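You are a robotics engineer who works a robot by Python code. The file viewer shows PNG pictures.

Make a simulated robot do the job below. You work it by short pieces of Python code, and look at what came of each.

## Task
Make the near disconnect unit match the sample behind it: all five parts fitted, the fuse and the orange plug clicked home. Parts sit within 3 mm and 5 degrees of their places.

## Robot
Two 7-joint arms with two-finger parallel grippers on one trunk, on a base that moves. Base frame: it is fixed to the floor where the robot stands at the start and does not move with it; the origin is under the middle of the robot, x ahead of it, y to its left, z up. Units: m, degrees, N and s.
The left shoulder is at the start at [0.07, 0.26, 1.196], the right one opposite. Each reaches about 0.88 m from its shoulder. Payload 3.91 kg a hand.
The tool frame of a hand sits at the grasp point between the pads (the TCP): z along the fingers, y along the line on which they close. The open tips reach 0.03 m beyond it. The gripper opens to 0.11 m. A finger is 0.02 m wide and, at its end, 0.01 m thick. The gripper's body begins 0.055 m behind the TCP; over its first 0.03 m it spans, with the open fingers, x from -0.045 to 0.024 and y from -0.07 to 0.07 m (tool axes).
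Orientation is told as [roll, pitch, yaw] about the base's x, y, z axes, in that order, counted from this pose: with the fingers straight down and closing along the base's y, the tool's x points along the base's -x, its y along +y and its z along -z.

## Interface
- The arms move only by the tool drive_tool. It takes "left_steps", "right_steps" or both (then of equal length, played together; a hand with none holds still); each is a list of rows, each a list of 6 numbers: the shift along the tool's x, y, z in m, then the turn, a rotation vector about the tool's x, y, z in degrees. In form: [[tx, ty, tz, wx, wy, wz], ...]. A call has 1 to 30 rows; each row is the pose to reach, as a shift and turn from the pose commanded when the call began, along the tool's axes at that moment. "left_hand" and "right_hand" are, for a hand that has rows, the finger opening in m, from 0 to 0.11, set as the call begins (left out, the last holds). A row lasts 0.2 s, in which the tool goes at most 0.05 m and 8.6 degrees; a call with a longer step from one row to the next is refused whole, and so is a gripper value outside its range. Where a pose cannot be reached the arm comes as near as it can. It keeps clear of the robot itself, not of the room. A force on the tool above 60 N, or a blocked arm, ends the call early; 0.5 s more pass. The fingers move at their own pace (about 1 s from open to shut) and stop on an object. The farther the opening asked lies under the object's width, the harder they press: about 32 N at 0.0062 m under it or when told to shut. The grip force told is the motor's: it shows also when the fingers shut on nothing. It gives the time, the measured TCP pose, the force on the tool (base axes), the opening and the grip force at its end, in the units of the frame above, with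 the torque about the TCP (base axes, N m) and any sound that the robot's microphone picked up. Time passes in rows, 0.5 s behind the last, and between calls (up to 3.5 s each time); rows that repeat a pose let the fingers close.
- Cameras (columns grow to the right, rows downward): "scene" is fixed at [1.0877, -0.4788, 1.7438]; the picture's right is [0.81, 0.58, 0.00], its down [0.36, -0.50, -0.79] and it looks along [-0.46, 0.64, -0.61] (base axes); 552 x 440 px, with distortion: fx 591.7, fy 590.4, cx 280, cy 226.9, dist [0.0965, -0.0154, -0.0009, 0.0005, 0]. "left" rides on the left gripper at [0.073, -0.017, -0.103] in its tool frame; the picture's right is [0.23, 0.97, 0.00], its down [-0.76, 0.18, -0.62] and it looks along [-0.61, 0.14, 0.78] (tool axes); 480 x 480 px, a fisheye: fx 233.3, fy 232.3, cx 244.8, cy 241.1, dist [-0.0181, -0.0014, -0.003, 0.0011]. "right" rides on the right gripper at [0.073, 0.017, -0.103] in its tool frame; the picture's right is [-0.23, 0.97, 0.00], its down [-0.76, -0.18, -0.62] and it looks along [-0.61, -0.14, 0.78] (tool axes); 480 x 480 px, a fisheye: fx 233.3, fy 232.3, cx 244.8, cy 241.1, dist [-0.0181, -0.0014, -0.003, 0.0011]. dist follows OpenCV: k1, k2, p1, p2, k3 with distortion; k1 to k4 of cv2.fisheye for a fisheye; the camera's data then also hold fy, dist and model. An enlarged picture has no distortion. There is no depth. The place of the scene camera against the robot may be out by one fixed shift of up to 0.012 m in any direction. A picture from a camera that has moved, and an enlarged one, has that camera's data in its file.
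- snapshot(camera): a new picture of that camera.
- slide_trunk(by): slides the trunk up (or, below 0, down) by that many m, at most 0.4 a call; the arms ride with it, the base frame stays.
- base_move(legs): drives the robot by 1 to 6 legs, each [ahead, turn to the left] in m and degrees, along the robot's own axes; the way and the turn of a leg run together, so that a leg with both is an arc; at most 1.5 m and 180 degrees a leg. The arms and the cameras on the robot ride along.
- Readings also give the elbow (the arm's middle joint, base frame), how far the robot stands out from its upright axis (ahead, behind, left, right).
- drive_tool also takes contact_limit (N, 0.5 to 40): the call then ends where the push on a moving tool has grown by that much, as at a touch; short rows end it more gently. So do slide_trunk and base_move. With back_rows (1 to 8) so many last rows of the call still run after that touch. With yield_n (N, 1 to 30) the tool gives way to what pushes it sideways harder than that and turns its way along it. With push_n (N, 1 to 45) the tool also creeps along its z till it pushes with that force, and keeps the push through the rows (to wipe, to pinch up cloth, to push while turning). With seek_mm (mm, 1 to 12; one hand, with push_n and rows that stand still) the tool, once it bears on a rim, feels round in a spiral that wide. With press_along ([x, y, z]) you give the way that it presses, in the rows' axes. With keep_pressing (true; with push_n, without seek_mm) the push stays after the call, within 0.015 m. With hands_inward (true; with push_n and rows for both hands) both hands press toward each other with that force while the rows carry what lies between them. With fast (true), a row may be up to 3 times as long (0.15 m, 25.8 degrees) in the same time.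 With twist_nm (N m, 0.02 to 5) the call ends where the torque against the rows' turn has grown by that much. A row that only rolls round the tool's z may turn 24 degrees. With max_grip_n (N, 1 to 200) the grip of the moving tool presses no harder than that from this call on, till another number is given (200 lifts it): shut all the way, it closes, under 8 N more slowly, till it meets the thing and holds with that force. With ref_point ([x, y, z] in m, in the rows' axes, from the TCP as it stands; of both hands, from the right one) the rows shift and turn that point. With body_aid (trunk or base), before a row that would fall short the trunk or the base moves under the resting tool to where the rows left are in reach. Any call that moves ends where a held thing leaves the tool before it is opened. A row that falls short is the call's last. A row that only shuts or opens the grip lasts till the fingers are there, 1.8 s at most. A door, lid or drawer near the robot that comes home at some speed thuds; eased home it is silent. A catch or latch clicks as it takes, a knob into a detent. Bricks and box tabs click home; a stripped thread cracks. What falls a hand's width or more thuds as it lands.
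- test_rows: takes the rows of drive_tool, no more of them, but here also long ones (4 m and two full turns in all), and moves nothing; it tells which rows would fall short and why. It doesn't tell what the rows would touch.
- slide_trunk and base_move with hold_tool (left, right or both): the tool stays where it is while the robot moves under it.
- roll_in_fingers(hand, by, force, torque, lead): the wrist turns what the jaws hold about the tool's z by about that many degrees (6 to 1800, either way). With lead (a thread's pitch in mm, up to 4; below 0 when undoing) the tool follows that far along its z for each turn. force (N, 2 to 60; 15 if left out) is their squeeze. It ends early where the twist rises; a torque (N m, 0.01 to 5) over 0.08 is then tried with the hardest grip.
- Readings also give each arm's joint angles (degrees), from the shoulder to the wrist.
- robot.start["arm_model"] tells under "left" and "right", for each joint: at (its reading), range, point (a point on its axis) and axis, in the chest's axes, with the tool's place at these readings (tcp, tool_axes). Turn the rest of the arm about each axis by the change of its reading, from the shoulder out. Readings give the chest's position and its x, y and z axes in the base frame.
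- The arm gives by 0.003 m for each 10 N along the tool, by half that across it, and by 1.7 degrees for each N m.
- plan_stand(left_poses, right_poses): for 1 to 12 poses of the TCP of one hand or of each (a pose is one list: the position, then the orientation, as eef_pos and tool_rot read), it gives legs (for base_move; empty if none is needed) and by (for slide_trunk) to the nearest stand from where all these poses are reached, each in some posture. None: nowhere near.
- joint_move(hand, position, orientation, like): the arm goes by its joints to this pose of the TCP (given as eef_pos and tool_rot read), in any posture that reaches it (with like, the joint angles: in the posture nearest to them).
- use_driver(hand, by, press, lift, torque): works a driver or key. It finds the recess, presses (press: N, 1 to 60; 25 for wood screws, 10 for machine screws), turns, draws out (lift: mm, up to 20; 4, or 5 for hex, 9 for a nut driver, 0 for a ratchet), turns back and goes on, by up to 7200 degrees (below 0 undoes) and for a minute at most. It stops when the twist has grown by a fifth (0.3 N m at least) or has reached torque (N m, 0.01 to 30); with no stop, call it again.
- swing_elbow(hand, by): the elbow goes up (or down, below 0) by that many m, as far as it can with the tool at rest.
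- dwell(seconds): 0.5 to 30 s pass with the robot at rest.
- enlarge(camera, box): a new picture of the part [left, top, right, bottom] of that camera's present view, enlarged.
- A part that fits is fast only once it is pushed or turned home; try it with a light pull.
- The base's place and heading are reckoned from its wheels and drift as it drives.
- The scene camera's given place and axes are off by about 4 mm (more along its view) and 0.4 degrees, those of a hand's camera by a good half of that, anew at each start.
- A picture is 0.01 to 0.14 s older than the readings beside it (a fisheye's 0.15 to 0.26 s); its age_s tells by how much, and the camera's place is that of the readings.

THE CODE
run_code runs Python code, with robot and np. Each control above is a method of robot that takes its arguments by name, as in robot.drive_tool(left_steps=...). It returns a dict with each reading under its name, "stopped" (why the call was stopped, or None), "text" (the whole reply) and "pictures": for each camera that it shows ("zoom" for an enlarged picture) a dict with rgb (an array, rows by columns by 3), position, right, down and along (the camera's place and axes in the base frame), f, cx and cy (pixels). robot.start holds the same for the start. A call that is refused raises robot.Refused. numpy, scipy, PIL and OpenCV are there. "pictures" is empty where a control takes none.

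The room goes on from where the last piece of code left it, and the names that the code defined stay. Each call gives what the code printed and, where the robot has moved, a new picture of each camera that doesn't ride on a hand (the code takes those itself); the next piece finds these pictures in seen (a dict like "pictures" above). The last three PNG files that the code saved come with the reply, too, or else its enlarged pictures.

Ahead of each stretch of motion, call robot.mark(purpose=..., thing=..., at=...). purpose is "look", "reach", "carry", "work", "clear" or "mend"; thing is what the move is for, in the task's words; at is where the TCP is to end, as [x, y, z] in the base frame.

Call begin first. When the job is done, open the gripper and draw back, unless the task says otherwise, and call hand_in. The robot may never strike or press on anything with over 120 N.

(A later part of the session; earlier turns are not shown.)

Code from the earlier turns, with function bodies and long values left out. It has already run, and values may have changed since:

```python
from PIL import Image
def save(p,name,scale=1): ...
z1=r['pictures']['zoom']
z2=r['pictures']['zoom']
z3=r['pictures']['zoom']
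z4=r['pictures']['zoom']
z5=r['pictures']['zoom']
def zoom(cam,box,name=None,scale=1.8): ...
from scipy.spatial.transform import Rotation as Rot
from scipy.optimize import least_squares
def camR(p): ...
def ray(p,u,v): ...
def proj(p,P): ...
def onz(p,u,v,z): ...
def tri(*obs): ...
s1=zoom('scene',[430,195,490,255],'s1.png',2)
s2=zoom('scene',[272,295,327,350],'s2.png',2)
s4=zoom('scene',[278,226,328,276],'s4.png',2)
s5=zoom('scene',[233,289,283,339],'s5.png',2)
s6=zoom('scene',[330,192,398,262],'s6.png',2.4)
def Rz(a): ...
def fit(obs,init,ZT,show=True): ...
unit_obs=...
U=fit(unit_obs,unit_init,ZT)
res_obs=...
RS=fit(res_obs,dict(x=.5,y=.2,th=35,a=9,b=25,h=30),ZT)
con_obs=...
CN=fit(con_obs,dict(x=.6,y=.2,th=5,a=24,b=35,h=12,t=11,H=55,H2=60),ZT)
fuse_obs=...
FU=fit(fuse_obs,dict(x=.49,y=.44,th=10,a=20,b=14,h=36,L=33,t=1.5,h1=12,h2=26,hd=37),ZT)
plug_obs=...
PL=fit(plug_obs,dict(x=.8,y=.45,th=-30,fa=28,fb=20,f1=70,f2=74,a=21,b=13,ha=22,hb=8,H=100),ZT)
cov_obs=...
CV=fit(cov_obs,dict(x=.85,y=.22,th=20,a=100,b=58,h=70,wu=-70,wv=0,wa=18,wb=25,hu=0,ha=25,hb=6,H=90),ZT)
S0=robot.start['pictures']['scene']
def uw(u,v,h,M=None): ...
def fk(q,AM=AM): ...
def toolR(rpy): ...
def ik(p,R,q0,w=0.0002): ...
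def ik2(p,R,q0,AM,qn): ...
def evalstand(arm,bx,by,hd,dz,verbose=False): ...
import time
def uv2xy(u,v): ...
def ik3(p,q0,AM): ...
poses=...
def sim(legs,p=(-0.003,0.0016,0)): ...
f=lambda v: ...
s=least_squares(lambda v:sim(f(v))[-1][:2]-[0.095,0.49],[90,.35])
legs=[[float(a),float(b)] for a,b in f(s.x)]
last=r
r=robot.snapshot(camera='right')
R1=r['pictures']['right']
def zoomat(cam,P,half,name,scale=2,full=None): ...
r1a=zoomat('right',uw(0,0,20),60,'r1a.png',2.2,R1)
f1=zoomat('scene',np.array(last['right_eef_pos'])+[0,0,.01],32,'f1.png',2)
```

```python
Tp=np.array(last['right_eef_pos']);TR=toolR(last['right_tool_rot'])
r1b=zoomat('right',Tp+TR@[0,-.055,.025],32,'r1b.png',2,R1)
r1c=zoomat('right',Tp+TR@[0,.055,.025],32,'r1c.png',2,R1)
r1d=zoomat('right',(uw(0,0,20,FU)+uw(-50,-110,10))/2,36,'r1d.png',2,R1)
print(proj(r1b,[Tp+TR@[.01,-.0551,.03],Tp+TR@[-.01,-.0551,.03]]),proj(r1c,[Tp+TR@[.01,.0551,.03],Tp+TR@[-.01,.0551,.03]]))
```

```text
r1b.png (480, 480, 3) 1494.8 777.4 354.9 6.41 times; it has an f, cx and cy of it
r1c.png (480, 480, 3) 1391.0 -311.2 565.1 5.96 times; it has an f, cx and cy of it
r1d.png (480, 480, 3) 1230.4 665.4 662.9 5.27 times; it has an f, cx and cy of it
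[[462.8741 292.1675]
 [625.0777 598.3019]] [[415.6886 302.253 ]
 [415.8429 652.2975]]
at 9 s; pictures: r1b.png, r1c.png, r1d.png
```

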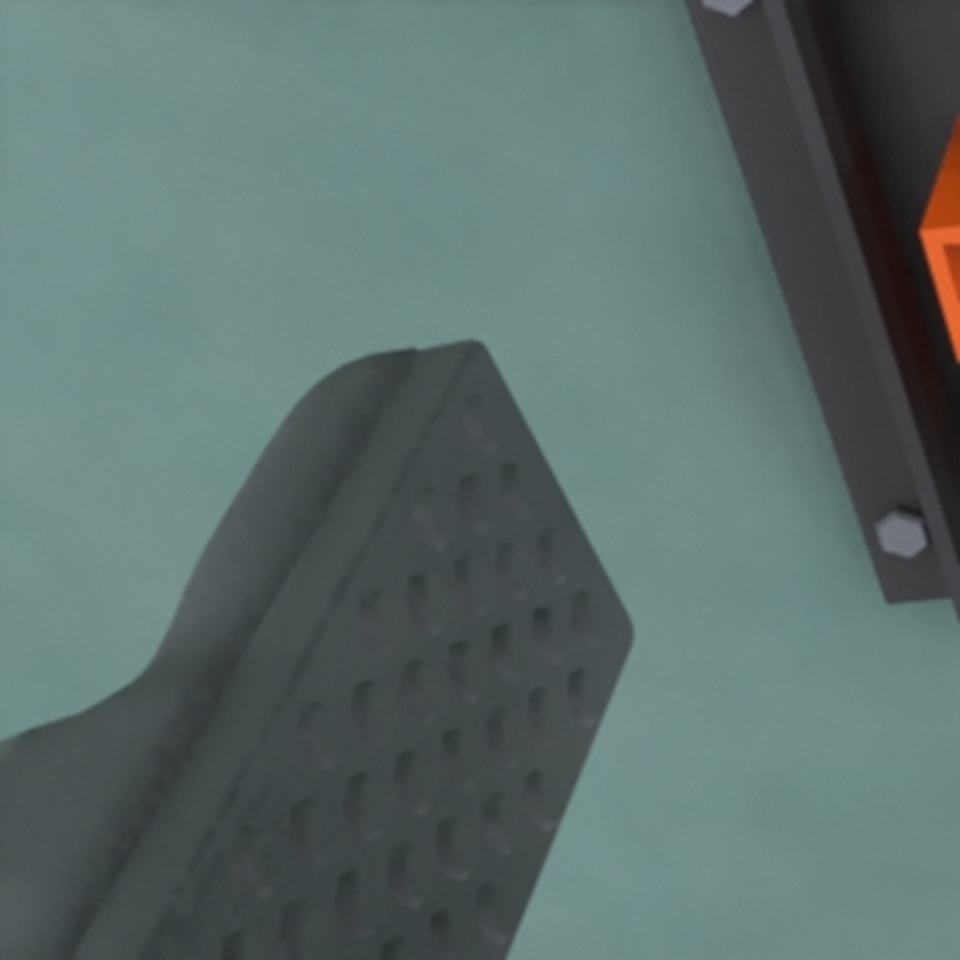

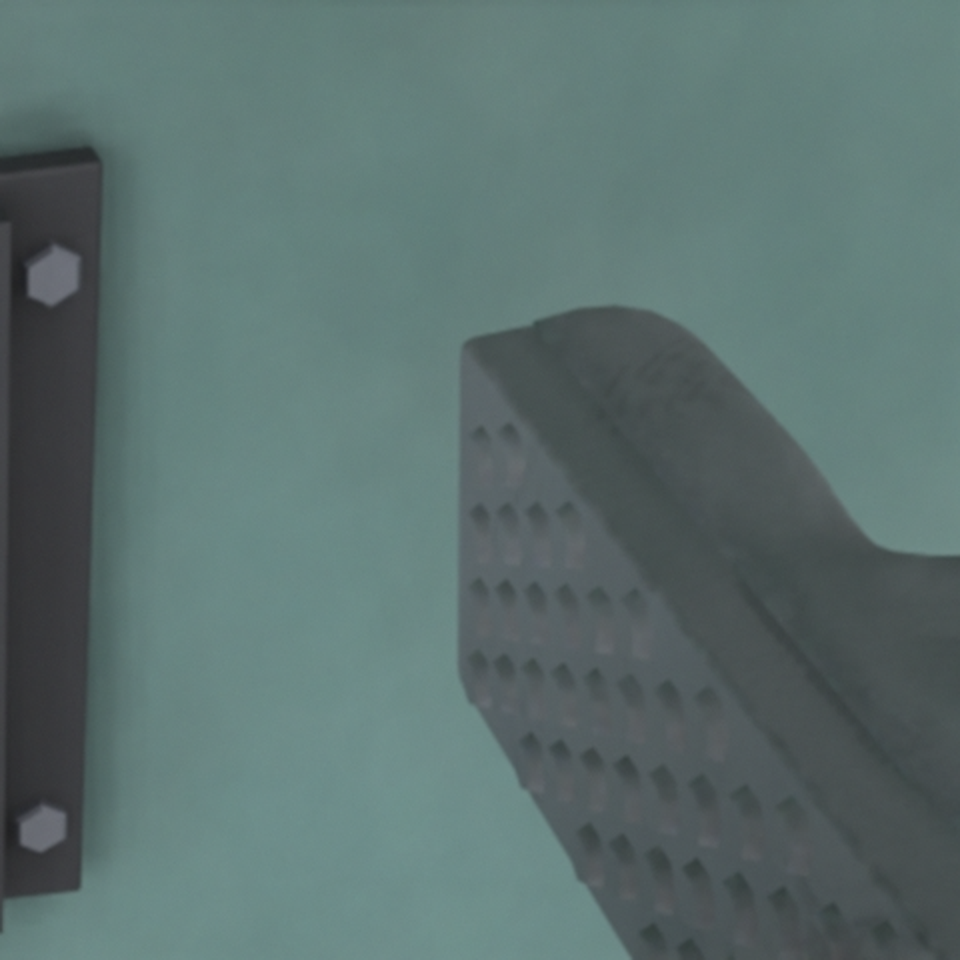

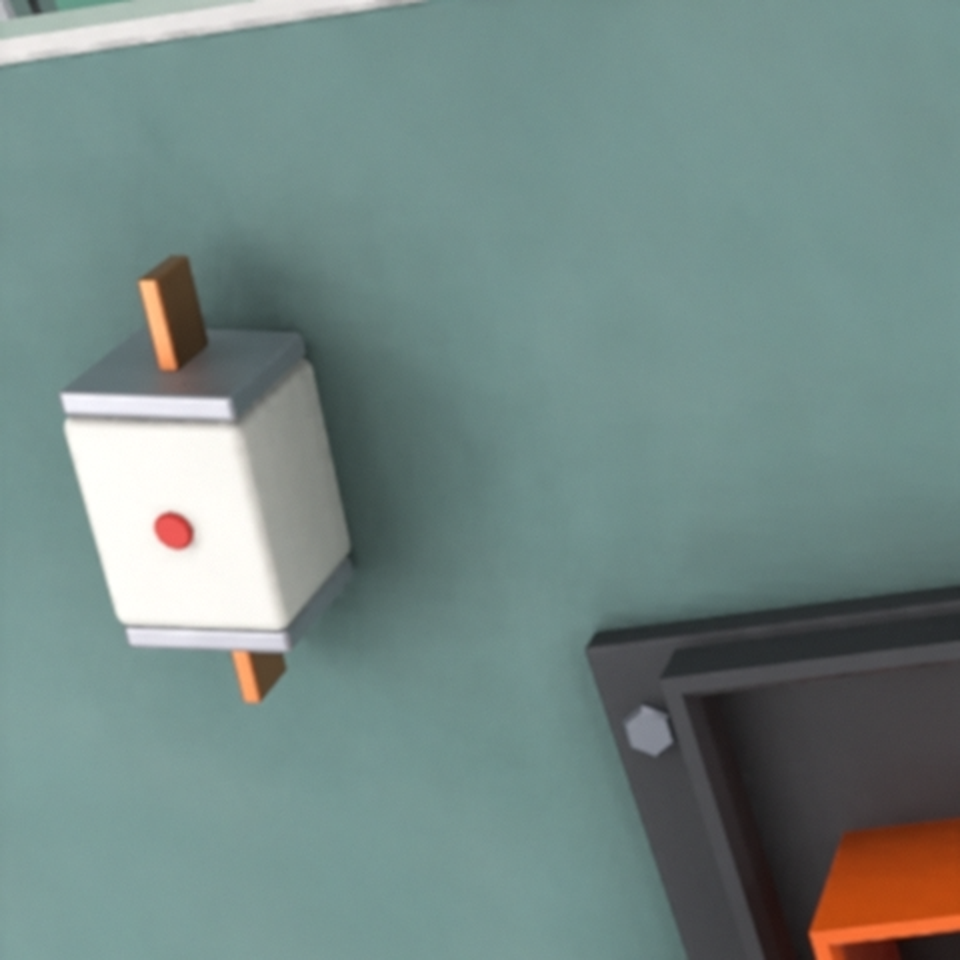

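```python
for z in (z1,z2,z3,z4,z5,s1,s2,s4,s5,s6,f1): z['cam']='scene'
R1['tcp']=Tp;R1['rot']=np.array(last['right_tool_rot']);R1['w']=.1102
for z in (R1,r1a,r1b,r1c,r1d): z['cam']='right'
PAR={};PRI={}
def addobj(n,d):
    for k,v in d.items(): PAR[n+'.'+k]=float(v)*(1000 if k in ('x','y') else 1)
for n,d in (('U',U),('RS',RS),('CN',CN),('FU',FU),('PL',PL),('CV',CV)): addobj(n,d)
PAR.update({'U.bu':50,'U.bv':114,'U.bh':10,'ZT':798})
for k,s_ in zip('xyzabc',(20,20,10,.4,.4,1.5)): PAR['S.'+k]=0;PRI['S.'+k]=(0,s_)
for k,s_ in zip('xyzabc',(2.5,2.5,3,.25,.25,.25)): PAR['H.'+k]=0;PRI['H.'+k]=(0,s_)
for k,v,s_ in (('a',9.7,.5),('L',30,.4),('sx',6,2),('sy',13,4),('sz',-44,5),('g',0,.3)): PAR['T.'+k]=v;PRI['T.'+k]=(v,s_)
OBS=[]
def add(fr,lst,sig=1.5):
    for pic,e,uv in lst: OBS.append((fr,pic,compile(e,e,'eval'),np.array(uv,float),sig))
add('U',unit_obs);add('RS',res_obs);add('CN',con_obs);add('FU',fuse_obs,2);add('PL',plug_obs,2);add('CV',cov_obs)
add('U',[(s6,'-bu,-bv,bh',(172,807)),(s6,'bu,-bv,bh',(768,963)),(r1a,'-bu,bv,bh',(911,355)),(r1a,'bu,bv,bh',(904,723)),(r1a,'bu,-bv,bh',(56,817)),(r1d,'-bu,-bv,bh',(649,731)),(r1b,'bu,-bv,bh',(901,535)),(r1c,'-bu,bv,bh',(53,276)),(r1c,'bu,bv,bh',(42,829)),
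(r1a,'cu-ca,cv-cb,ch',(578,460)),(r1a,'cu-ca,cv+cb,ch',(822,431)),(r1a,'cu+ca,cv+cb,ch',(824,718)),(r1a,'cu+ca,cv-cb,ch',(605,742)),
(r1a,'eu-ea,ev-eb,ch',(266,485)),(r1a,'eu-ea,ev+eb,ch',(539,452)),(r1a,'eu+ea,ev+eb,ch',(550,554)),(r1a,'eu+ea,ev-eb,ch',(287,585)),
(r1a,'su-sa,sv-sb,sh',(67,628)),(r1a,'su-sa,sv+sb,sh',(212,611)),(r1a,'su+sa,sv+sb,sh',(254,792)),(r1a,'su+sa,sv-sb,sh',(118,806)),
(r1a,'-ru,rv,rh',(883,320)),(r1a,'ru,rv,rh',(877,793)),(r1a,'ru,-rv,rh',(95,876)),(r1d,'-ru,-rv,rh',(661,679)),
(r1a,'fu+fa,fv-fo,fh',(307,774)),(r1a,'fu+fa,fv-fi,fh',(357,769)),(r1a,'fu+fa,fv+fi,fh',(531,750)),(r1a,'fu+fa,fv+fo,fh',(581,745)),
(r1a,'fu-fa,fv-fo,fh',(300,732)),(r1a,'fu-fa,fv-fi,fh',(348,727)),(r1a,'fu-fa,fv+fi,fh',(526,707)),(r1a,'fu-fa,fv+fo,fh',(577,702))])
add('FU',[(r1d,'0,0,hd',(172,531)),(r1d,'-a,-b,h',(61,393)),(r1d,'-a,b,h',(231,398)),(r1d,'a,b,h',(291,651)),(r1d,'a,-b,h',(129,646)),(r1d,'-L,-t,h2',(139,278)),(r1d,'-L,t,h2',(158,278)),(r1d,'L,-t,h2',(244,702)),(r1d,'L,t,h2',(261,703))],2)
add('T',[(r1b,'a,-w-g,L',(481,338)),(r1b,'-a,-w-g,L',(638,632)),(r1c,'a,w+g,L',(461,340)),(r1c,'-a,w+g,L',(458,676)),
(f1,'a,w+g,L',(547,458)),(f1,'-a,w+g,L',(657,473)),(f1,'sx,-w-sy,sz',(399.5,342)),(f1,'-sx,-w-sy,sz',(467,351))],3)
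add('CN',[(R1,'0,-t,H2',(150,454)),(R1,'0,t,H2',(161,452.5))],1)
def corr(pic,P):
    p=dict(pic);C=camR(pic)
    if pic['cam']=='scene':
        dR=Rot.from_rotvec(np.radians([P['S.a'],P['S.b'],P['S.c']])).as_matrix()
        p['position']=np.array(pic['position'])+np.array([P['S.x'],P['S.y'],P['S.z']])/1000;C=dR@C
    else:
        p['position']=np.array(pic['position'])+C@np.array([P['H.x'],P['H.y'],P['H.z']])/1000
        C=C@Rot.from_rotvec(np.radians([P['H.a'],P['H.b'],P['H.c']])).as_matrix()
        t,dR=jit(pic,P);p['position']=pic['tcp']+t+dR@(p['position']-pic['tcp']);C=dR@C
    p['right'],p['down'],p['along']=C.T;return p
def jkey(pic): return 'J%d_%d_%d'%tuple(np.round(pic['tcp']*1e4))
def jit(pic,P):
    k=jkey(pic)
    if k+'.x' not in P: return np.zeros(3),np.eye(3)
    return np.array([P[k+'.'+c] for c in 'xyz'])/1000,Rot.from_rotvec(np.radians([P[k+'.'+c] for c in 'abc'])).as_matrix()
def sub(P,n): return {k[len(n)+1:]:v for k,v in P.items() if k.startswith(n+'.')}
def frame(fr,pic,P):
    if fr=='T':
        t,dR=jit(pic,P);return pic['tcp']+t,dR@toolR(pic['rot'])
    return np.array([P[fr+'.x'],P[fr+'.y'],P['ZT']])/1000,Rz(P[fr+'.th'])
def solve(show=True):
    for fr,pic,e,uv,s_ in OBS:
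        if fr=='T' or pic['cam']=='right':
            k=jkey(pic)
            for c in 'xyzabc':
                if k+'.'+c not in PAR: PAR[k+'.'+c]=0;PRI[k+'.'+c]=(0,.3 if c in 'xyz' else .06)
    names=list(PAR);G={}
    for o in OBS: G.setdefault((o[0],id(o[1])),[]).append(o)
    def res(x,detail=False):
        P=dict(zip(names,x));out=[];subs={};cc={}
        for (fr,_),L in G.items():
            pic=L[0][1]
            if fr not in subs: subs[fr]=sub(P,fr)
            d=subs[fr];d['w']=pic.get('w',0)*500
            if id(pic) not in cc: cc[id(pic)]=corr(pic,P)
            o,R=frame(fr,pic,P)
            pts=np.array([eval(l[2],{},d) for l in L])/1000@R.T+o
            e=(proj(cc[id(pic)],pts)-np.array([l[3] for l in L]))/np.array([[l[4]] for l in L])
            if detail:
                for l,ee in zip(L,e):
                    if np.abs(ee).max()>2.2: print('  big',fr,l[2].co_filename,l[3],(ee*l[4]).round(1))
            out.append(e.ravel())
        out.append([(P[k]-m)/s_ for k,(m,s_) in PRI.items()])
        return np.concatenate(out)
    s=least_squares(res,[PAR[n] for n in names],method='lm',diff_step=None,max_nfev=3000)
    PAR.update(dict(zip(names,map(float,s.x))))
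    sd=dict(zip(names,np.sqrt(np.diag(np.linalg.pinv(s.jac.T@s.jac)))))
    if show:
        res(s.x,True);print('rms',np.sqrt(np.mean(s.fun**2)).round(2),'ZT',round(PAR['ZT'],1),'+-',round(sd['ZT'],1))
        for n in ('S','H','T','U','RS','CN','FU','PL','CV'):
            print(n,' '.join('%s=%.2f'%(k,v)+('(%.1f)'%sd[n+'.'+k] if k in ('x','y','z','th') else '') for k,v in sub(PAR,n).items()))
        for k in sorted(set(n[:-2] for n in names if n[0]=='J')): print(k,np.round([PAR[k+'.'+c] for c in 'xyzabc'],2))
def W(n,u,v,h):
    o,R=frame(n,None,PAR);return o+R@np.array([u,v,h])/1000
t=time.time();solve();print(time.time()-t)
```

```text
big U fu-fa,fv+fi,fh [820. 348.] [-1.2  3.8]
  big CN 0,-t,H2 [150. 454.] [-1.2  2.6]
  big CN 0,t,H2 [161.  452.5] [-0.1  2.9]
rms 0.66 ZT 801.7 +- 2.0
S x=-11.62(4.9) y=-13.09(6.4) z=-10.51(4.2) a=0.02 b=0.13 c=-0.95
H x=-1.13(0.4) y=-1.47(0.4) z=1.81(0.8) a=0.23 b=-0.13 c=0.04
T a=9.58 L=29.96 sx=5.51 sy=15.13 sz=-47.99 g=0.11
U x=564.87(1.1) y=616.90(0.7) th=12.03(0.1) ru=63.05 rv=104.67 rh=20.28 ph=7.51 pu=65.27 pv=120.79 cu=-0.06 cv=63.69 ca=38.64 cb=27.73 ch=19.36 eu=-28.83 ev=-4.86 ea=12.99 eb=31.90 su=-0.02 sv=-67.65 sa=24.71 sb=16.91 sh=45.37 fu=24.75 fv=-4.83 fa=5.93 fg=1.89 fi=22.39 fo=34.33 fh=31.39 bu=49.61 bv=113.37 bh=9.85
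RS x=532.07(1.3) y=204.78(2.4) th=34.50(0.2) a=8.92 b=27.83 h=31.29
CN x=621.58(1.6) y=230.33(2.3) th=7.22(0.2) a=23.66 b=34.61 h=11.48 t=10.87 H=48.53 H2=55.41
FU x=499.01(0.9) y=430.47(1.2) th=2.50(0.2) a=20.52 b=13.13 h=33.99 L=34.74 t=1.40 h1=9.62 h2=23.07 hd=36.29
PL x=821.40(2.5) y=445.04(1.5) th=-31.56(0.3) fa=29.28 fb=20.61 f1=65.23 f2=69.67 a=19.96 b=11.89 ha=22.77 hb=8.13 H=95.85
CV x=854.49(2.9) y=241.89(2.4) th=16.39(0.2) a=99.38 b=57.84 h=63.24 wu=-67.69 wv=-0.88 wa=18.21 wb=27.20 hu=4.90 ha=27.67 hb=5.71 H=83.54
J4170_6103_11223 [ 0.    0.    0.01 -0.01  0.01  0.  ]
0.8059098720550537
at 9 s; pictures: none, as the robot has not moved
```

```python
def cur(): return np.array(last['right_eef_pos']),toolR(last['right_tool_rot'])
def curyaw(): return last['right_tool_rot'][2]
def mkrows(wps,yaw=None,v=0.04,w=7.5,blend=0.04,turn=(0,1),hold=0,nmin=2,tilt=(0,0),dyaw=None):
    p0,Rc=cur();y0=curyaw()
    if yaw is None: yaw=y0
    dy=(yaw-y0+180)%360-180 if dyaw is None else dyaw
    pts=[p0]+[np.array(p,float) for p in wps]
    dense=[pts[0]]
    for i in range(1,len(pts)-1):
        a,b,c=pts[i-1],pts[i],pts[i+1]
        la,lc=np.linalg.norm(a-b),np.linalg.norm(c-b)
        bl=blend[i-1] if hasattr(blend,'__len__') else blend
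        A=b+(a-b)/la*min(bl,la*(.5 if i>1 else .95));C=b+(c-b)/lc*min(bl,lc*(.5 if i<len(pts)-2 else .95))
        for t in np.linspace(0,1,20): dense.append((1-t)**2*A+2*t*(1-t)*b+t*t*C)
    dense.append(pts[-1]);dense=np.array(dense)
    S=np.r_[0,np.cumsum(np.linalg.norm(np.diff(dense,axis=0),axis=1)+1e-9)]
    r0=np.array(last['right_tool_rot'][:2])
    def trap(t,k=.25):
        t=np.clip(t,0,1);return np.where(t<k,t*t/(2*k),np.where(t>1-k,1-k-(1-t)**2/(2*k),t-k/2))/(1-k)
    for n in range(nmin,31-hold):
        t=np.arange(0,n+1)/n;s=trap(t)
        P=np.array([np.interp(s*S[-1],S,dense[:,k]) for k in range(3)]).T
        f=trap((t-turn[0])/(turn[1]-turn[0]),.15)
        if np.linalg.norm(np.diff(P,axis=0),axis=1).max()<=v and np.abs(np.diff(f)*dy).max()<=w: break
    rows=[]
    for p,ff in zip(P[1:],f[1:]):
        R=toolR(list(r0+(np.array(tilt)-r0)*ff)+[y0+dy*ff])
        rows.append([float(x) for x in np.r_[Rc.T@(p-p0),np.degrees(Rot.from_matrix(Rc.T@R).as_rotvec())]])
    global PATH;PATH=np.c_[P,y0+dy*f]
    return rows+[rows[-1]]*hold
def show(r):
    for l in r['text'].split('\n'):
        if not l.startswith(('left_','stands','chest axes','trunk','robot x')): print(l)
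def drive(rows,**k):
    global last
    last=robot.drive_tool(right_steps=rows,**k);show(last);return last
poses={'con_hi':(W('CN',0,0,120),-55),'con_pick':(W('CN',0,0,55),-55),'con_pl':(W('U',0,65,62),-140),'res_pick':(W('RS',0,0,46),-54.5),'res_hi':(W('RS',0,0,100),-54.5),'mid':(W('FU',10,-110,120),-65),'res_pl':(W('U',-29,-4,53),-77),
'fuse_pick':(W('FU',0,0,45),3.8),'fuse_hi':(W('FU',0,0,110),3.8),'cov_pick':(W('CV',5,0,97),-162.6),'cov_hi':(W('CV',-20,0,220),-162.6)}
for dz in (0,.06,.1): print(evalstand('right',.1214,.4956,17.8,dz))
rows=mkrows([W('CN',0,0,200)+[-0.03,.1,0],W('CN',0,0,112)],yaw=-55,blend=.1);print(len(rows))
print(robot.test_rows(right_steps=rows)['text'])
```

```text
[11. 16. 12.  6.  0. -1. 21.  8.  2. 16.  9.]
[16. 22. 12. 14.  6.  0. 21. 15.  7. 19. 12.]
[19. 23. 12. 19. 12.  5. 22. 14. 12. 21. 15.]
17
every row is in reach
at 9 s; pictures: scene
```

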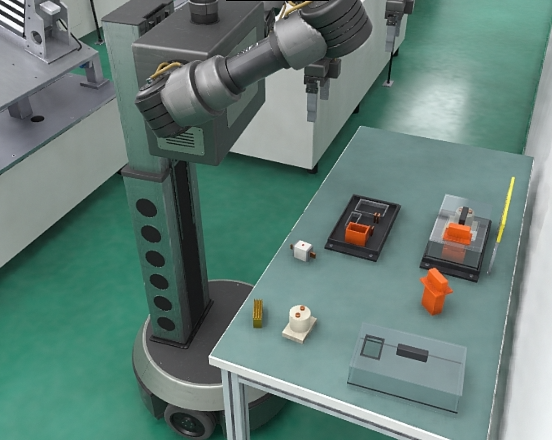

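```python
robot.mark(purpose='reach',thing='contactor (white round part)',at=[float(v) for v in W('CN',0,0,55)])
last=robot.slide_trunk(by=0.09);show(last)
rows=mkrows([W('CN',0,0,210)+[-0.01,.1,0],W('CN',0,0,112)],yaw=-55,blend=.12);print(len(rows))
t=robot.test_rows(right_steps=rows)['text'];print(t)
if 'every row' in t:
    drive(rows,right_hand=0.075)
def snap(name=None):
    p=robot.snapshot(camera='right')['pictures']['right'];p['scale']=2;p['cam']='right'
    p['tcp']=np.array(last['right_eef_pos']);p['rot']=np.array(last['right_tool_rot']);p['w']=last['right_grip_width']
    if name: save(p,name,2)
    return p
def zat(cam,P,half,name,scale=2):
    full=snap() if cam=='right' else dict(S0,cam='scene')
    z=zoomat(cam,P,half,name,scale,corr(full,PAR));z['cam']=cam;return z
R2=snap('r2.png')
r2a=zat('right',W('CN',0,0,25),62,'r2a.png')
f2=zat('scene',W('CN',0,0,90),42,'f2.png',2.2)
```

```text
time: 11.0
right_eef_pos: [0.4186, 0.6096, 1.2117]
right_tool_rot: [0.0, 0.0, 17.9]
right_ft_force: [0.1, 0.7, -0.5]
right_wrist_torque: [0.0, 0.02, 0.03]
right_grip_width: 0.1102
right_grasp_force: 0.0
right_joint angles: [119.2, -2.7, -77.2, 120.3, -83.5, 30.5, -141.9]
right_elbow: [0.5633, 0.4164, 1.4743]
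chest position: [0.1229, 0.495, 1.2856]
18
every row is in reach
time: 14.9
right_eef_pos: [0.6203, 0.2285, 0.9154]
right_tool_rot: [-0.2, 0.1, -55.2]
right_ft_force: [0.1, -0.3, 0.7]
right_wrist_torque: [-0.02, 0.0, 0.0]
right_grip_width: 0.0751
right_grasp_force: 0.0
right_joint angles: [95.1, 61.0, -123.1, 119.0, -63.3, -11.0, -142.2]
right_elbow: [0.5626, 0.0341, 1.29]
right joints allow a turn about the tool's z of: [310.0, -30.0]
chest position: [0.1211, 0.4953, 1.2872]
r2a.png (480, 480, 3) 765.8 226.7 499.9 3.28 times; it has an f, cx and cy of it
f2.png (443, 552, 3) 3126.1 170.4 -154.0 5.28 times; it has an f, cx and cy of it
at 15 s; pictures: scene, r2.png, r2a.png, f2.png
```

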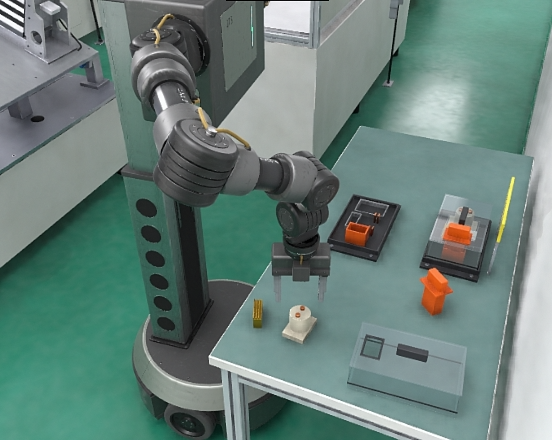

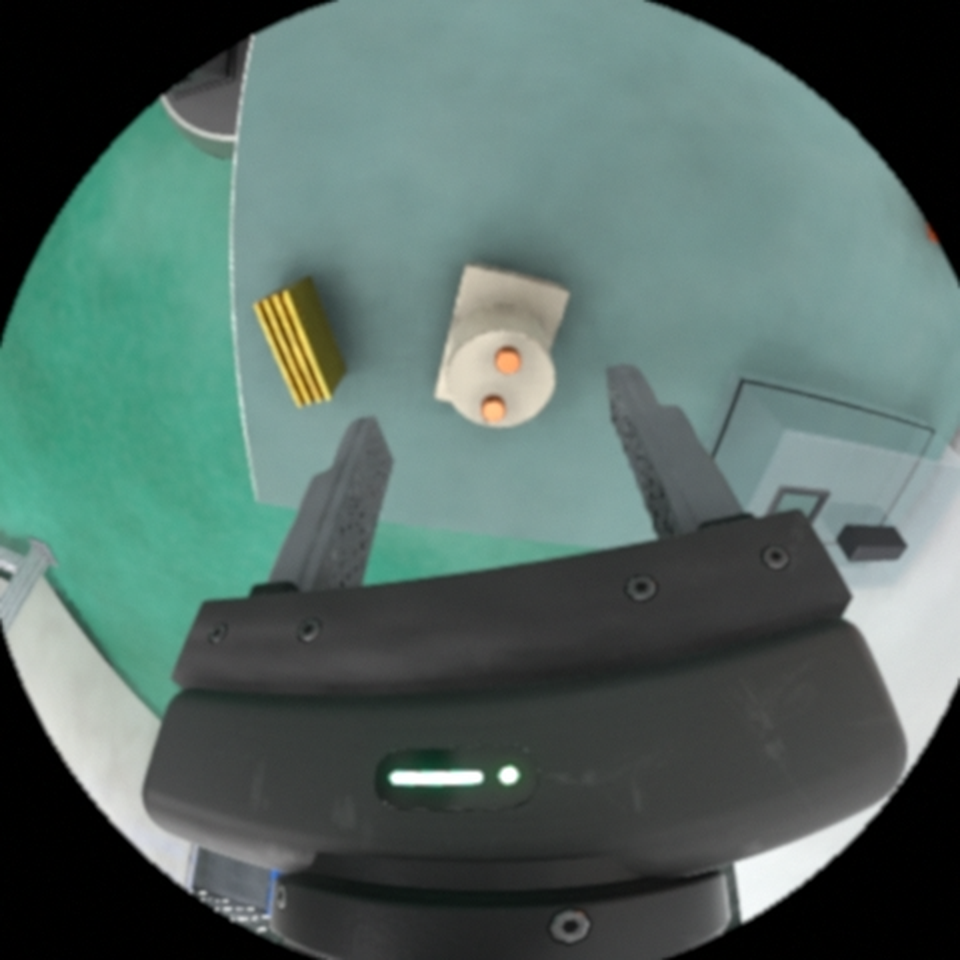

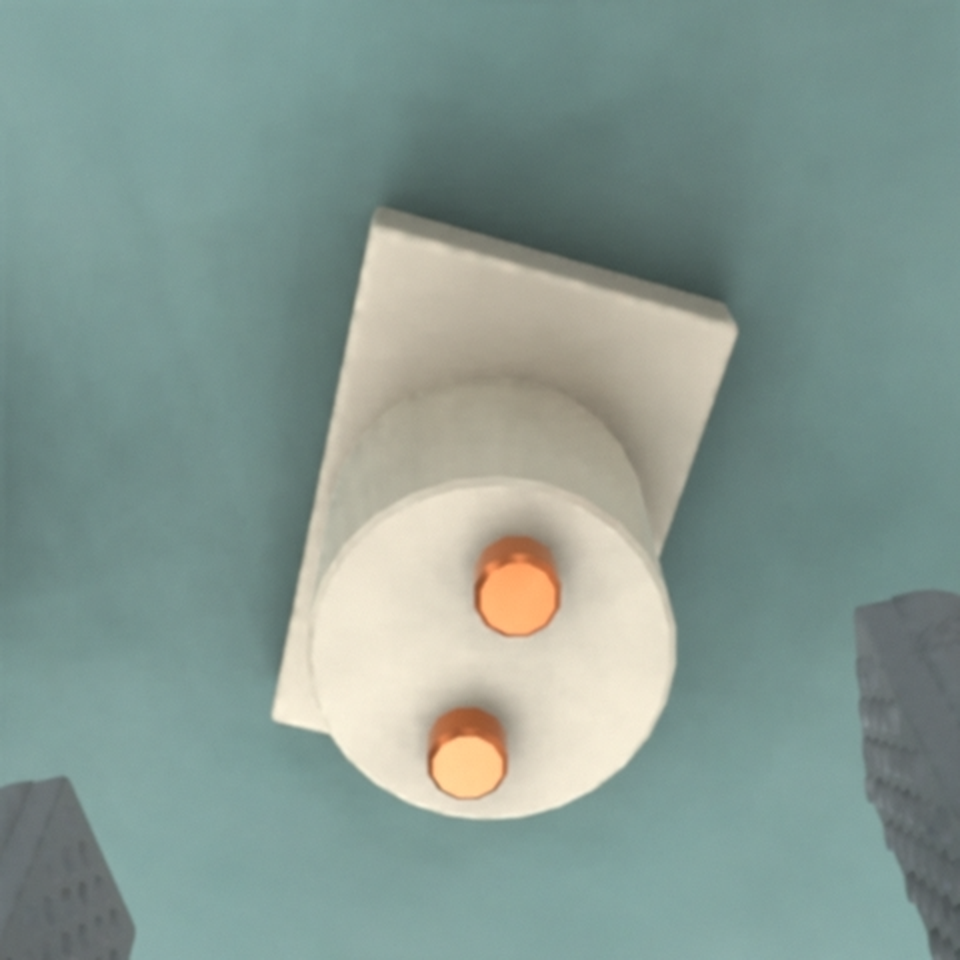

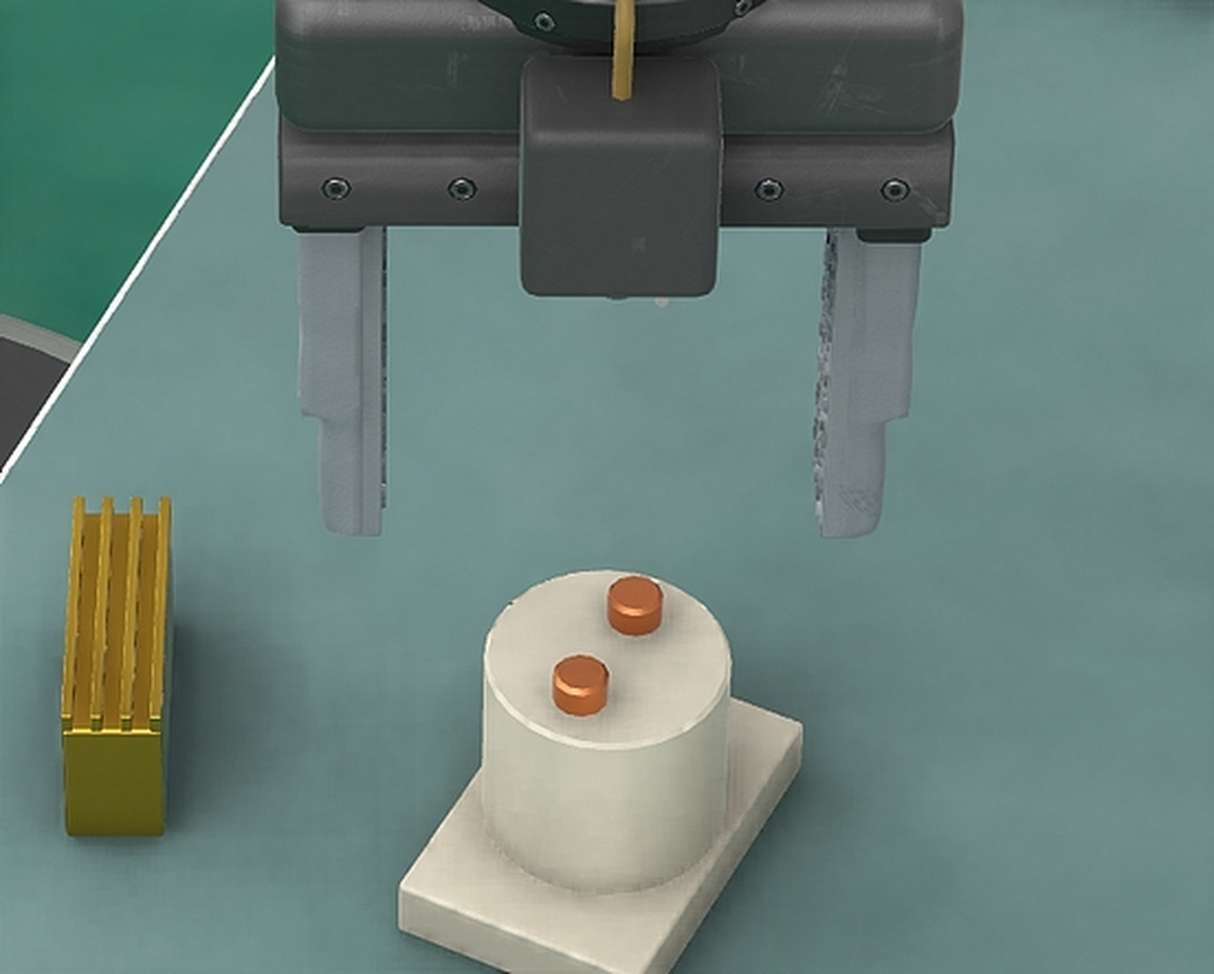

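```python
print(last['text'])
r2b=zat('right',W('RS',0,0,20),45,'r2b.png')
r2c=zat('right',W('CV',-70,0,40),50,'r2c.png')
```

```text
time: 14.9
left_eef_pos: [0.3838, 1.0574, 1.2248]
left_tool_rot: [0.0, -0.1, 17.9]
left_ft_force: [0.7, 0.1, 0.1]
left_wrist_torque: [-0.02, 0.03, 0.02]
left_grip_width: 0.1098
left_grasp_force: 0.0
left_joint angles: [-17.2, 137.8, 14.3, 113.7, -60.0, 36.7, 137.6]
left_elbow: [0.1401, 1.0362, 1.5489]
right_eef_pos: [0.6203, 0.2285, 0.9154]
right_tool_rot: [-0.2, 0.1, -55.2]
right_ft_force: [0.1, -0.3, 0.7]
right_wrist_torque: [-0.02, 0.0, 0.0]
right_grip_width: 0.0751
right_grasp_force: 0.0
right_joint angles: [95.1, 61.0, -123.1, 119.0, -63.3, -11.0, -142.2]
right_elbow: [0.5626, 0.0341, 1.29]
right joints allow a turn about the tool's z of: [310.0, -30.0]
trunk travel left (down, up): [-0.796, 0.144]
robot x, y, heading: [0.1251, 0.4924, 17.9]
stands out: [0.476, 0.284, 0.591, 0.658]
chest position: [0.1211, 0.4953, 1.2872]
chest axes: [[0.9518, 0.3069, -0.0001], [-0.3069, 0.9518, 0.0], [0.0, 0.0, 1.0]]
r2b.png (480, 480, 3) 837.4 674.2 580.4 3.59 times; it has an f, cx and cy of it
r2c.png (480, 480, 3) 674.9 -275.8 219.4 2.89 times; it has an f, cx and cy of it
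at 15 s; pictures: r2b.png, r2c.png
```

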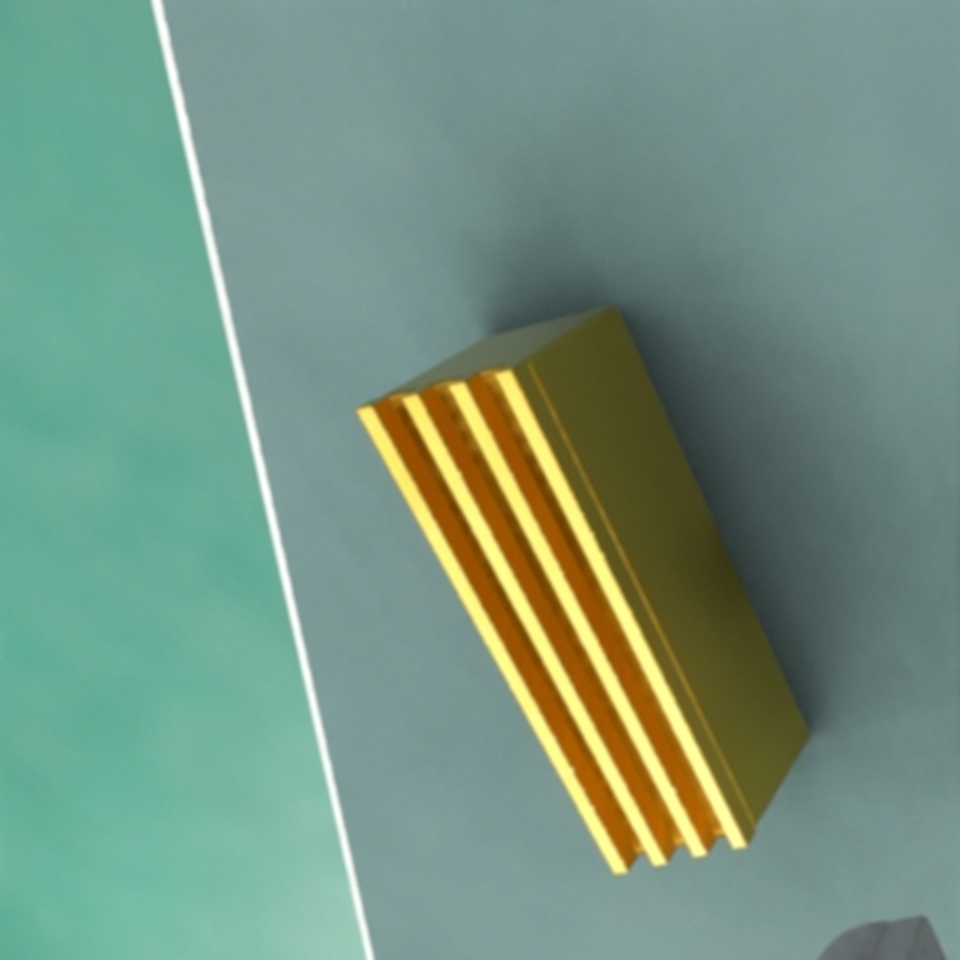

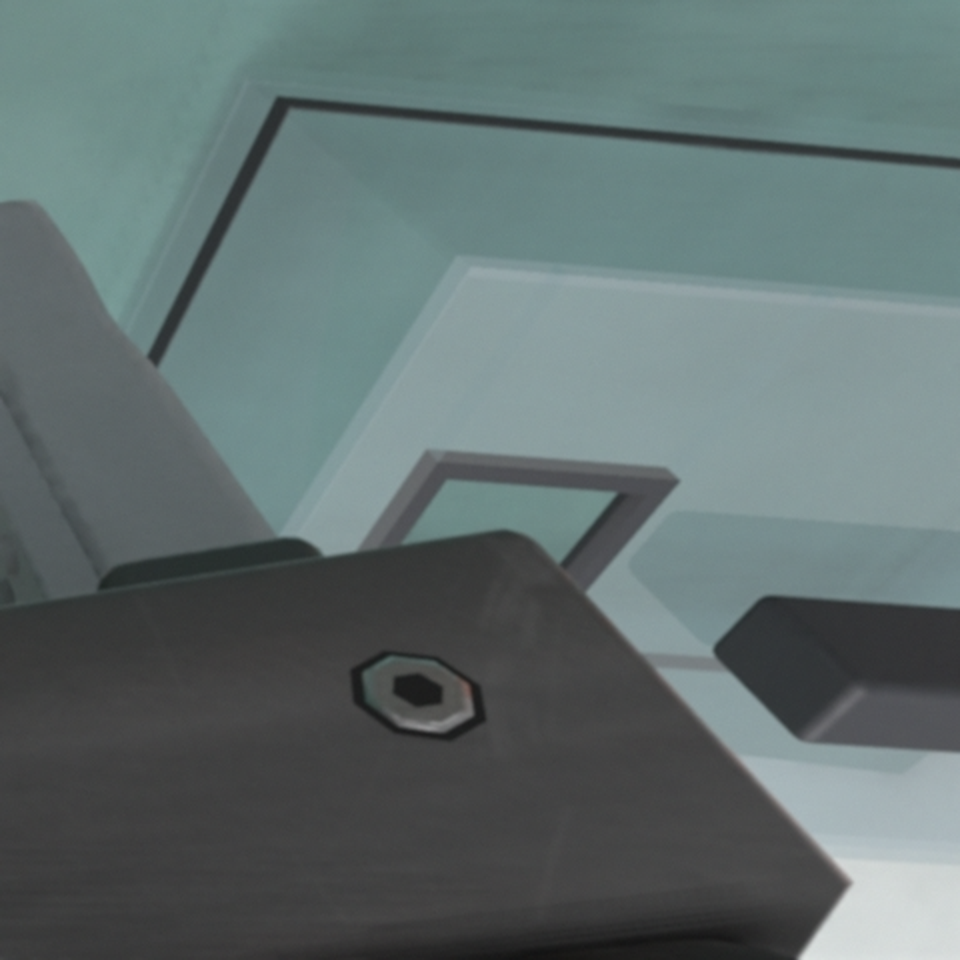

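```python
OBS[:]=[o for o in OBS if o[1] is not R1]
for k,v,s_ in (('bx',24,2),('b1',48,3),('b2',26,3),('bz',-62,5)): PAR['T.'+k]=v;PRI['T.'+k]=(v,s_)
add('CN',[(r2a,'0,t,H2',(517,598)),(r2a,'0,-t,H2',(468,766)),(r2a,'-a,b,h',(370,224)),(r2a,'a,b,h',(740,325)),(r2a,'-a,-b,h',(271,721))],2)
add('RS',[(r2b,'-a,b,h',(357,410)),(r2b,'a,b,h',(511,370)),(r2b,'a,-b,h',(748,847)),(r2b,'-a,-b,h',(616,875)),(r2b,'a,b,0',(614,304)),(r2b,'a,-b,0',(812,735))],2)
PAR['CV.wh']=65.5
OBS[:]=[(fr,p,compile(e.co_filename.replace('h+1','wh'),e.co_filename.replace('h+1','wh'),'eval'),uv,s_) for fr,p,e,uv,s_ in OBS]
add('CV',[(r2c,'-a,b,h',(456,257)),(r2c,'-a,b,0',(244,81)),(r2c,'wu-wa,wv+wb,wh',(437,463)),(r2c,'wu+wa,wv+wb,wh',(681,481))],2)
add('T',[(r2a,'a,w+g,L',(854,607)),(r2a,'a,-w-g,L',(68,776)),(r2a,'-a,-w-g,L',(137,930)),(f2,'-a,-w-g,L',(382,536)),(f2,'-a,w+g,L',(820,537))],2.5)
add('T',[(f2,'-bx,-b1,bz',(336,188)),(f2,'-bx,-b2,bz',(462,188.5)),(f2,'-bx,b2,bz',(768.5,189.5)),(f2,'-bx,b1,bz',(895.5,190))],1)
for pic in (R1,R2):
    for c in 'xyzabc': PAR.setdefault(jkey(pic)+'.'+c,0);PRI[jkey(pic)+'.'+c]=(0,.5 if c in 'xyz' else .08)
solve()
```

```text
big U pu,-pv,ph [ 852. 1031.] [-0.6 -3.5]
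  big U pu,pv,ph [1220.  202.] [ 1.  -3.5]
  big U fu-fa,fv+fi,fh [820. 348.] [-1.2  3.8]
  big CV hu-ha,-hb,h [377. 296.] [-1.1  3.8]
  big RS a,-b,0 [812. 735.] [1.4 4.4]
  big CV -a,b,h [456. 257.] [3.8 4.9]
  big CV -a,b,0 [244.  81.] [ -5.2 -11.2]
  big T -a,-w-g,L [137. 930.] [-2.6  6.2]
rms 0.82 ZT 799.9 +- 0.7
S x=-3.36(1.7) y=-23.83(1.7) z=-9.44(2.4) a=0.17 b=0.28 c=-0.90
H x=-1.57(0.3) y=-0.65(0.4) z=-0.43(0.5) a=0.37 b=0.00 c=-0.01
T a=9.74 L=30.01 sx=5.56 sy=15.44 sz=-48.36 g=0.80 bx=23.06 b1=45.93 b2=25.16 bz=-62.29
U x=565.74(0.5) y=617.14(0.6) th=12.09(0.1) ru=63.59 rv=105.81 rh=19.93 ph=7.07 pu=65.75 pv=122.27 cu=-0.11 cv=64.31 ca=38.97 cb=28.04 ch=19.11 eu=-29.11 ev=-4.95 ea=13.10 eb=32.23 su=0.02 sv=-68.43 sa=24.92 sb=17.10 sh=45.15 fu=24.94 fv=-4.93 fa=5.98 fg=1.90 fi=22.63 fo=34.71 fh=31.12 bu=50.05 bv=114.51 bh=9.31
RS x=534.01(0.5) y=200.32(0.5) th=34.60(0.1) a=8.92 b=27.85 h=31.62
CN x=623.95(0.5) y=226.21(0.5) th=7.37(0.1) a=23.86 b=34.87 h=11.42 t=10.94 H=48.64 H2=55.65
FU x=499.66(0.4) y=428.71(0.5) th=2.56(0.2) a=20.71 b=13.30 h=33.74 L=35.06 t=1.40 h1=9.26 h2=22.75 hd=36.06
PL x=824.98(0.7) y=442.52(0.7) th=-31.63(0.3) fa=29.53 fb=20.73 f1=65.46 f2=69.91 a=20.08 b=12.01 ha=22.99 hb=8.18 H=96.22
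CV x=858.72(0.8) y=237.09(0.7) th=16.56(0.1) a=99.92 b=57.56 h=63.09 wu=-68.13 wv=-0.79 wa=18.43 wb=27.28 hu=4.98 ha=27.83 hb=5.50 H=84.30 wh=65.00
J4170_6103_11223 [ 0.29 -0.37  0.05  0.   -0.03 -0.01]
J6203_2285_9154 [-0.29  0.39 -0.02  0.05  0.04  0.04]
at 15 s; pictures: none, as the robot has not moved
```

```python
PRI['T.g']=(0.3,.8)
solve(False);print(sub(PAR,'H'),sub(PAR,'T'),PAR['ZT'],W('CN',0,0,56))
drive(mkrows([W('CN',0,0,56)],yaw=-55,v=0.02))
drive([[0]*6],right_hand=0.0)
r3a=zat('right',W('CN',0,0,25),75,'r3a.png')
f3=zat('scene',W('CN',0,0,55),42,'f3.png',2.2)
```

```text
{'x': -1.5869658509948839, 'y': -0.6174395460881328, 'z': -0.8031237655180256, 'a': 0.36688290253343114, 'b': 0.009073535135957725, 'c': -0.009097642522213721} {'a': 9.75942622422292, 'L': 30.01894387745066, 'sx': 5.569870998721341, 'sy': 15.50967749396597, 'sz': -48.70159175474003, 'g': 0.9642712975988635, 'bx': 23.069955972523676, 'b1': 45.98816440004808, 'b2': 25.192346336540968, 'bz': -62.51261593788768} 799.7368967318533 [0.624  0.2261 0.8557]
time: 16.2
right_eef_pos: [0.6229, 0.2277, 0.854]
right_tool_rot: [0.3, -0.3, -54.7]
right_ft_force: [0.6, -0.9, -0.4]
right_wrist_torque: [-0.02, 0.03, 0.02]
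right_grip_width: 0.0751
right_grasp_force: 0.1
right_joint angles: [85.9, 58.5, -123.7, 112.0, -55.5, -15.4, -148.1]
right_elbow: [0.5706, 0.0435, 1.2529]
right joints allow a turn about the tool's z of: [320.0, -20.0]
chest position: [0.1212, 0.4953, 1.2872]
time: 17.4
right_eef_pos: [0.6238, 0.2268, 0.8548]
right_tool_rot: [0.3, -0.2, -54.7]
right_ft_force: [0.4, -0.7, 0.2]
right_mean force: [-0.2, -0.09, -0.04]
right_wrist_torque: [0.01, -0.04, 0.01]
right_grip_width: 0.0
right_grasp_force: 24.4
right_joint angles: [86.0, 58.6, -123.7, 111.9, -55.5, -15.3, -148.1]
right_elbow: [0.5678, 0.0422, 1.2562]
right joints allow a turn about the tool's z of: [320.0, -20.0]
chest position: [0.1212, 0.4953, 1.2872]
r3a.png (480, 480, 3) 661.7 235.7 347.9 2.84 times; it has an f, cx and cy of it
f3.png (443, 552, 3) 3129.1 170.3 -217.7 5.29 times; it has an f, cx and cy of it
at 17 s; pictures: scene, r3a.png, f3.png
```

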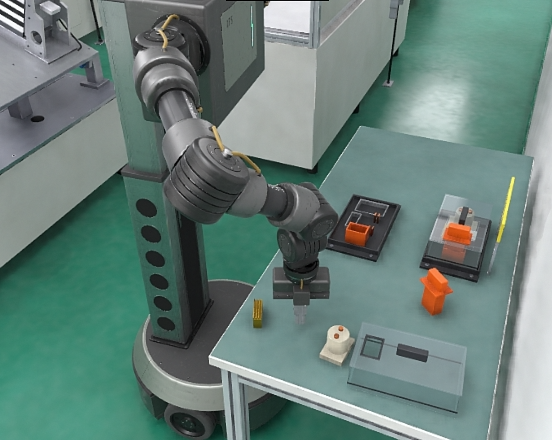

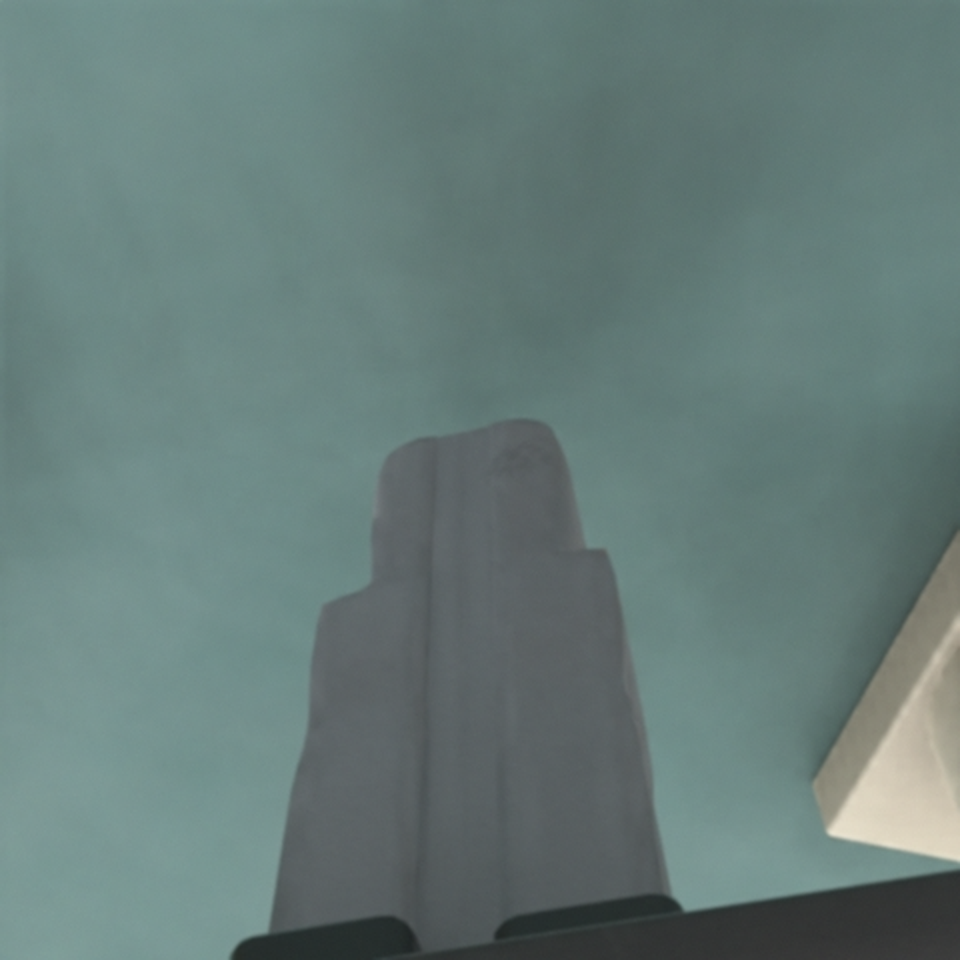

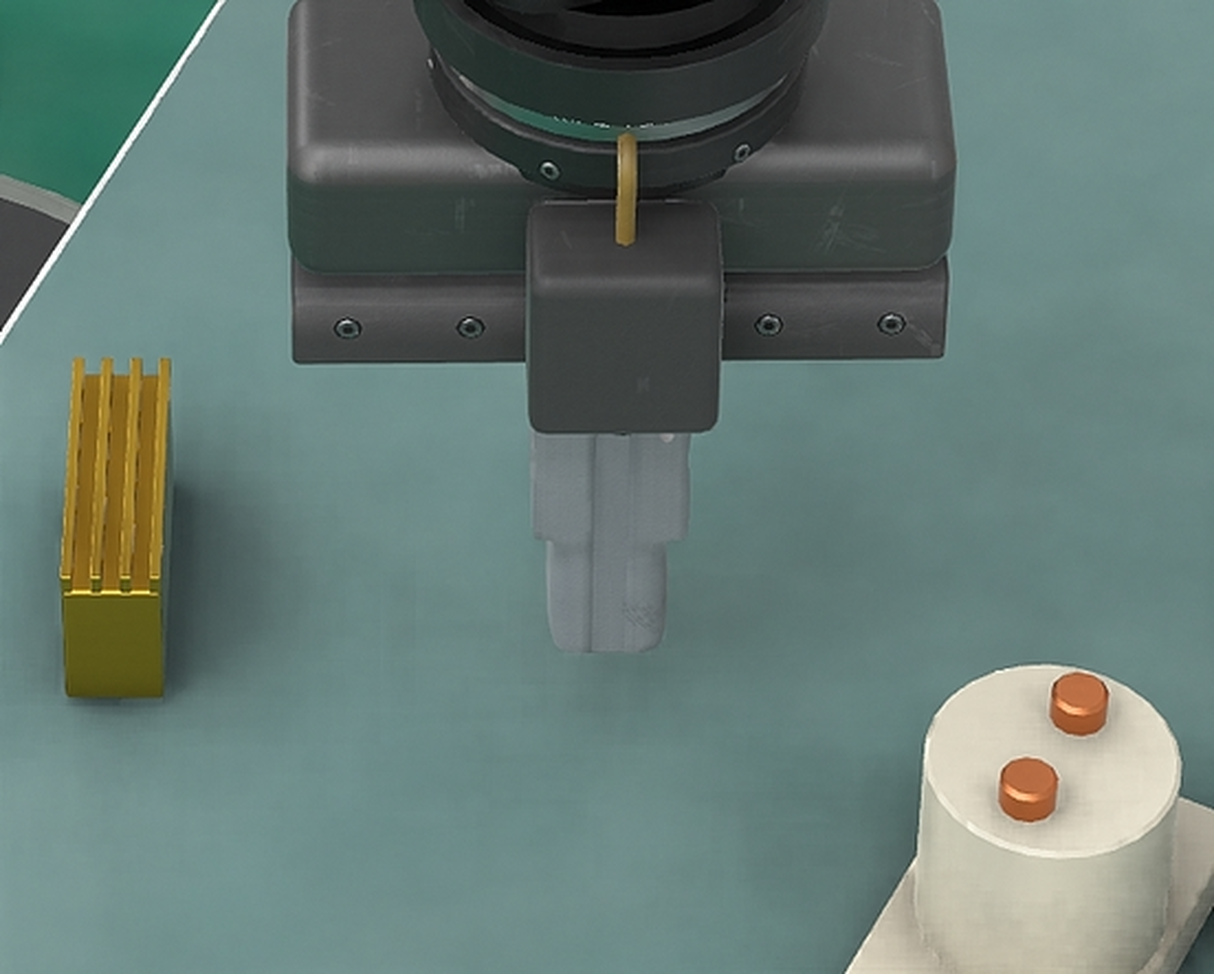

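```python
print(last['text'])
g1=zat('scene',np.array([.71,.235,.825]),32,'g1.png',2.2)
R3=snap('r3.png')
d=np.abs(seen['scene']['rgb'].astype(int)-S0['rgb'].astype(int)).clip(0,80)*3
Image.fromarray(d.astype(np.uint8)).resize((1104,880)).save('d.png')
```

```text
time: 17.4
left_eef_pos: [0.3839, 1.0574, 1.2248]
left_tool_rot: [0.0, -0.1, 17.9]
left_ft_force: [0.1, 0.1, -0.6]
left_mean force: [-0.06, -0.23, -0.5]
left_wrist_torque: [0.01, 0.01, 0.03]
left_grip_width: 0.1098
left_grasp_force: 0.1
left_joint angles: [-17.2, 137.8, 14.3, 113.7, -60.0, 36.7, 137.5]
left_elbow: [0.1401, 1.0362, 1.5489]
right_eef_pos: [0.6238, 0.2268, 0.8548]
right_tool_rot: [0.3, -0.2, -54.7]
right_ft_force: [0.4, -0.7, 0.2]
right_mean force: [-0.2, -0.09, -0.04]
right_wrist_torque: [0.01, -0.04, 0.01]
right_grip_width: 0.0
right_grasp_force: 24.4
right_joint angles: [86.0, 58.6, -123.7, 111.9, -55.5, -15.3, -148.1]
right_elbow: [0.5678, 0.0422, 1.2562]
right joints allow a turn about the tool's z of: [320.0, -20.0]
trunk travel left (down, up): [-0.796, 0.144]
robot x, y, heading: [0.1251, 0.4924, 17.9]
stands out: [0.476, 0.284, 0.591, 0.65]
chest position: [0.1212, 0.4953, 1.2872]
chest axes: [[0.9517, 0.3069, -0.0001], [-0.3069, 0.9517, 0.0], [0.0001, 0.0, 1.0]]
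g1.png (443, 552, 3) 4113.7 -118.8 -528.8 6.95 times; it has an f, cx and cy of it
at 17 s; pictures: g1.png, r3.png, d.png
```

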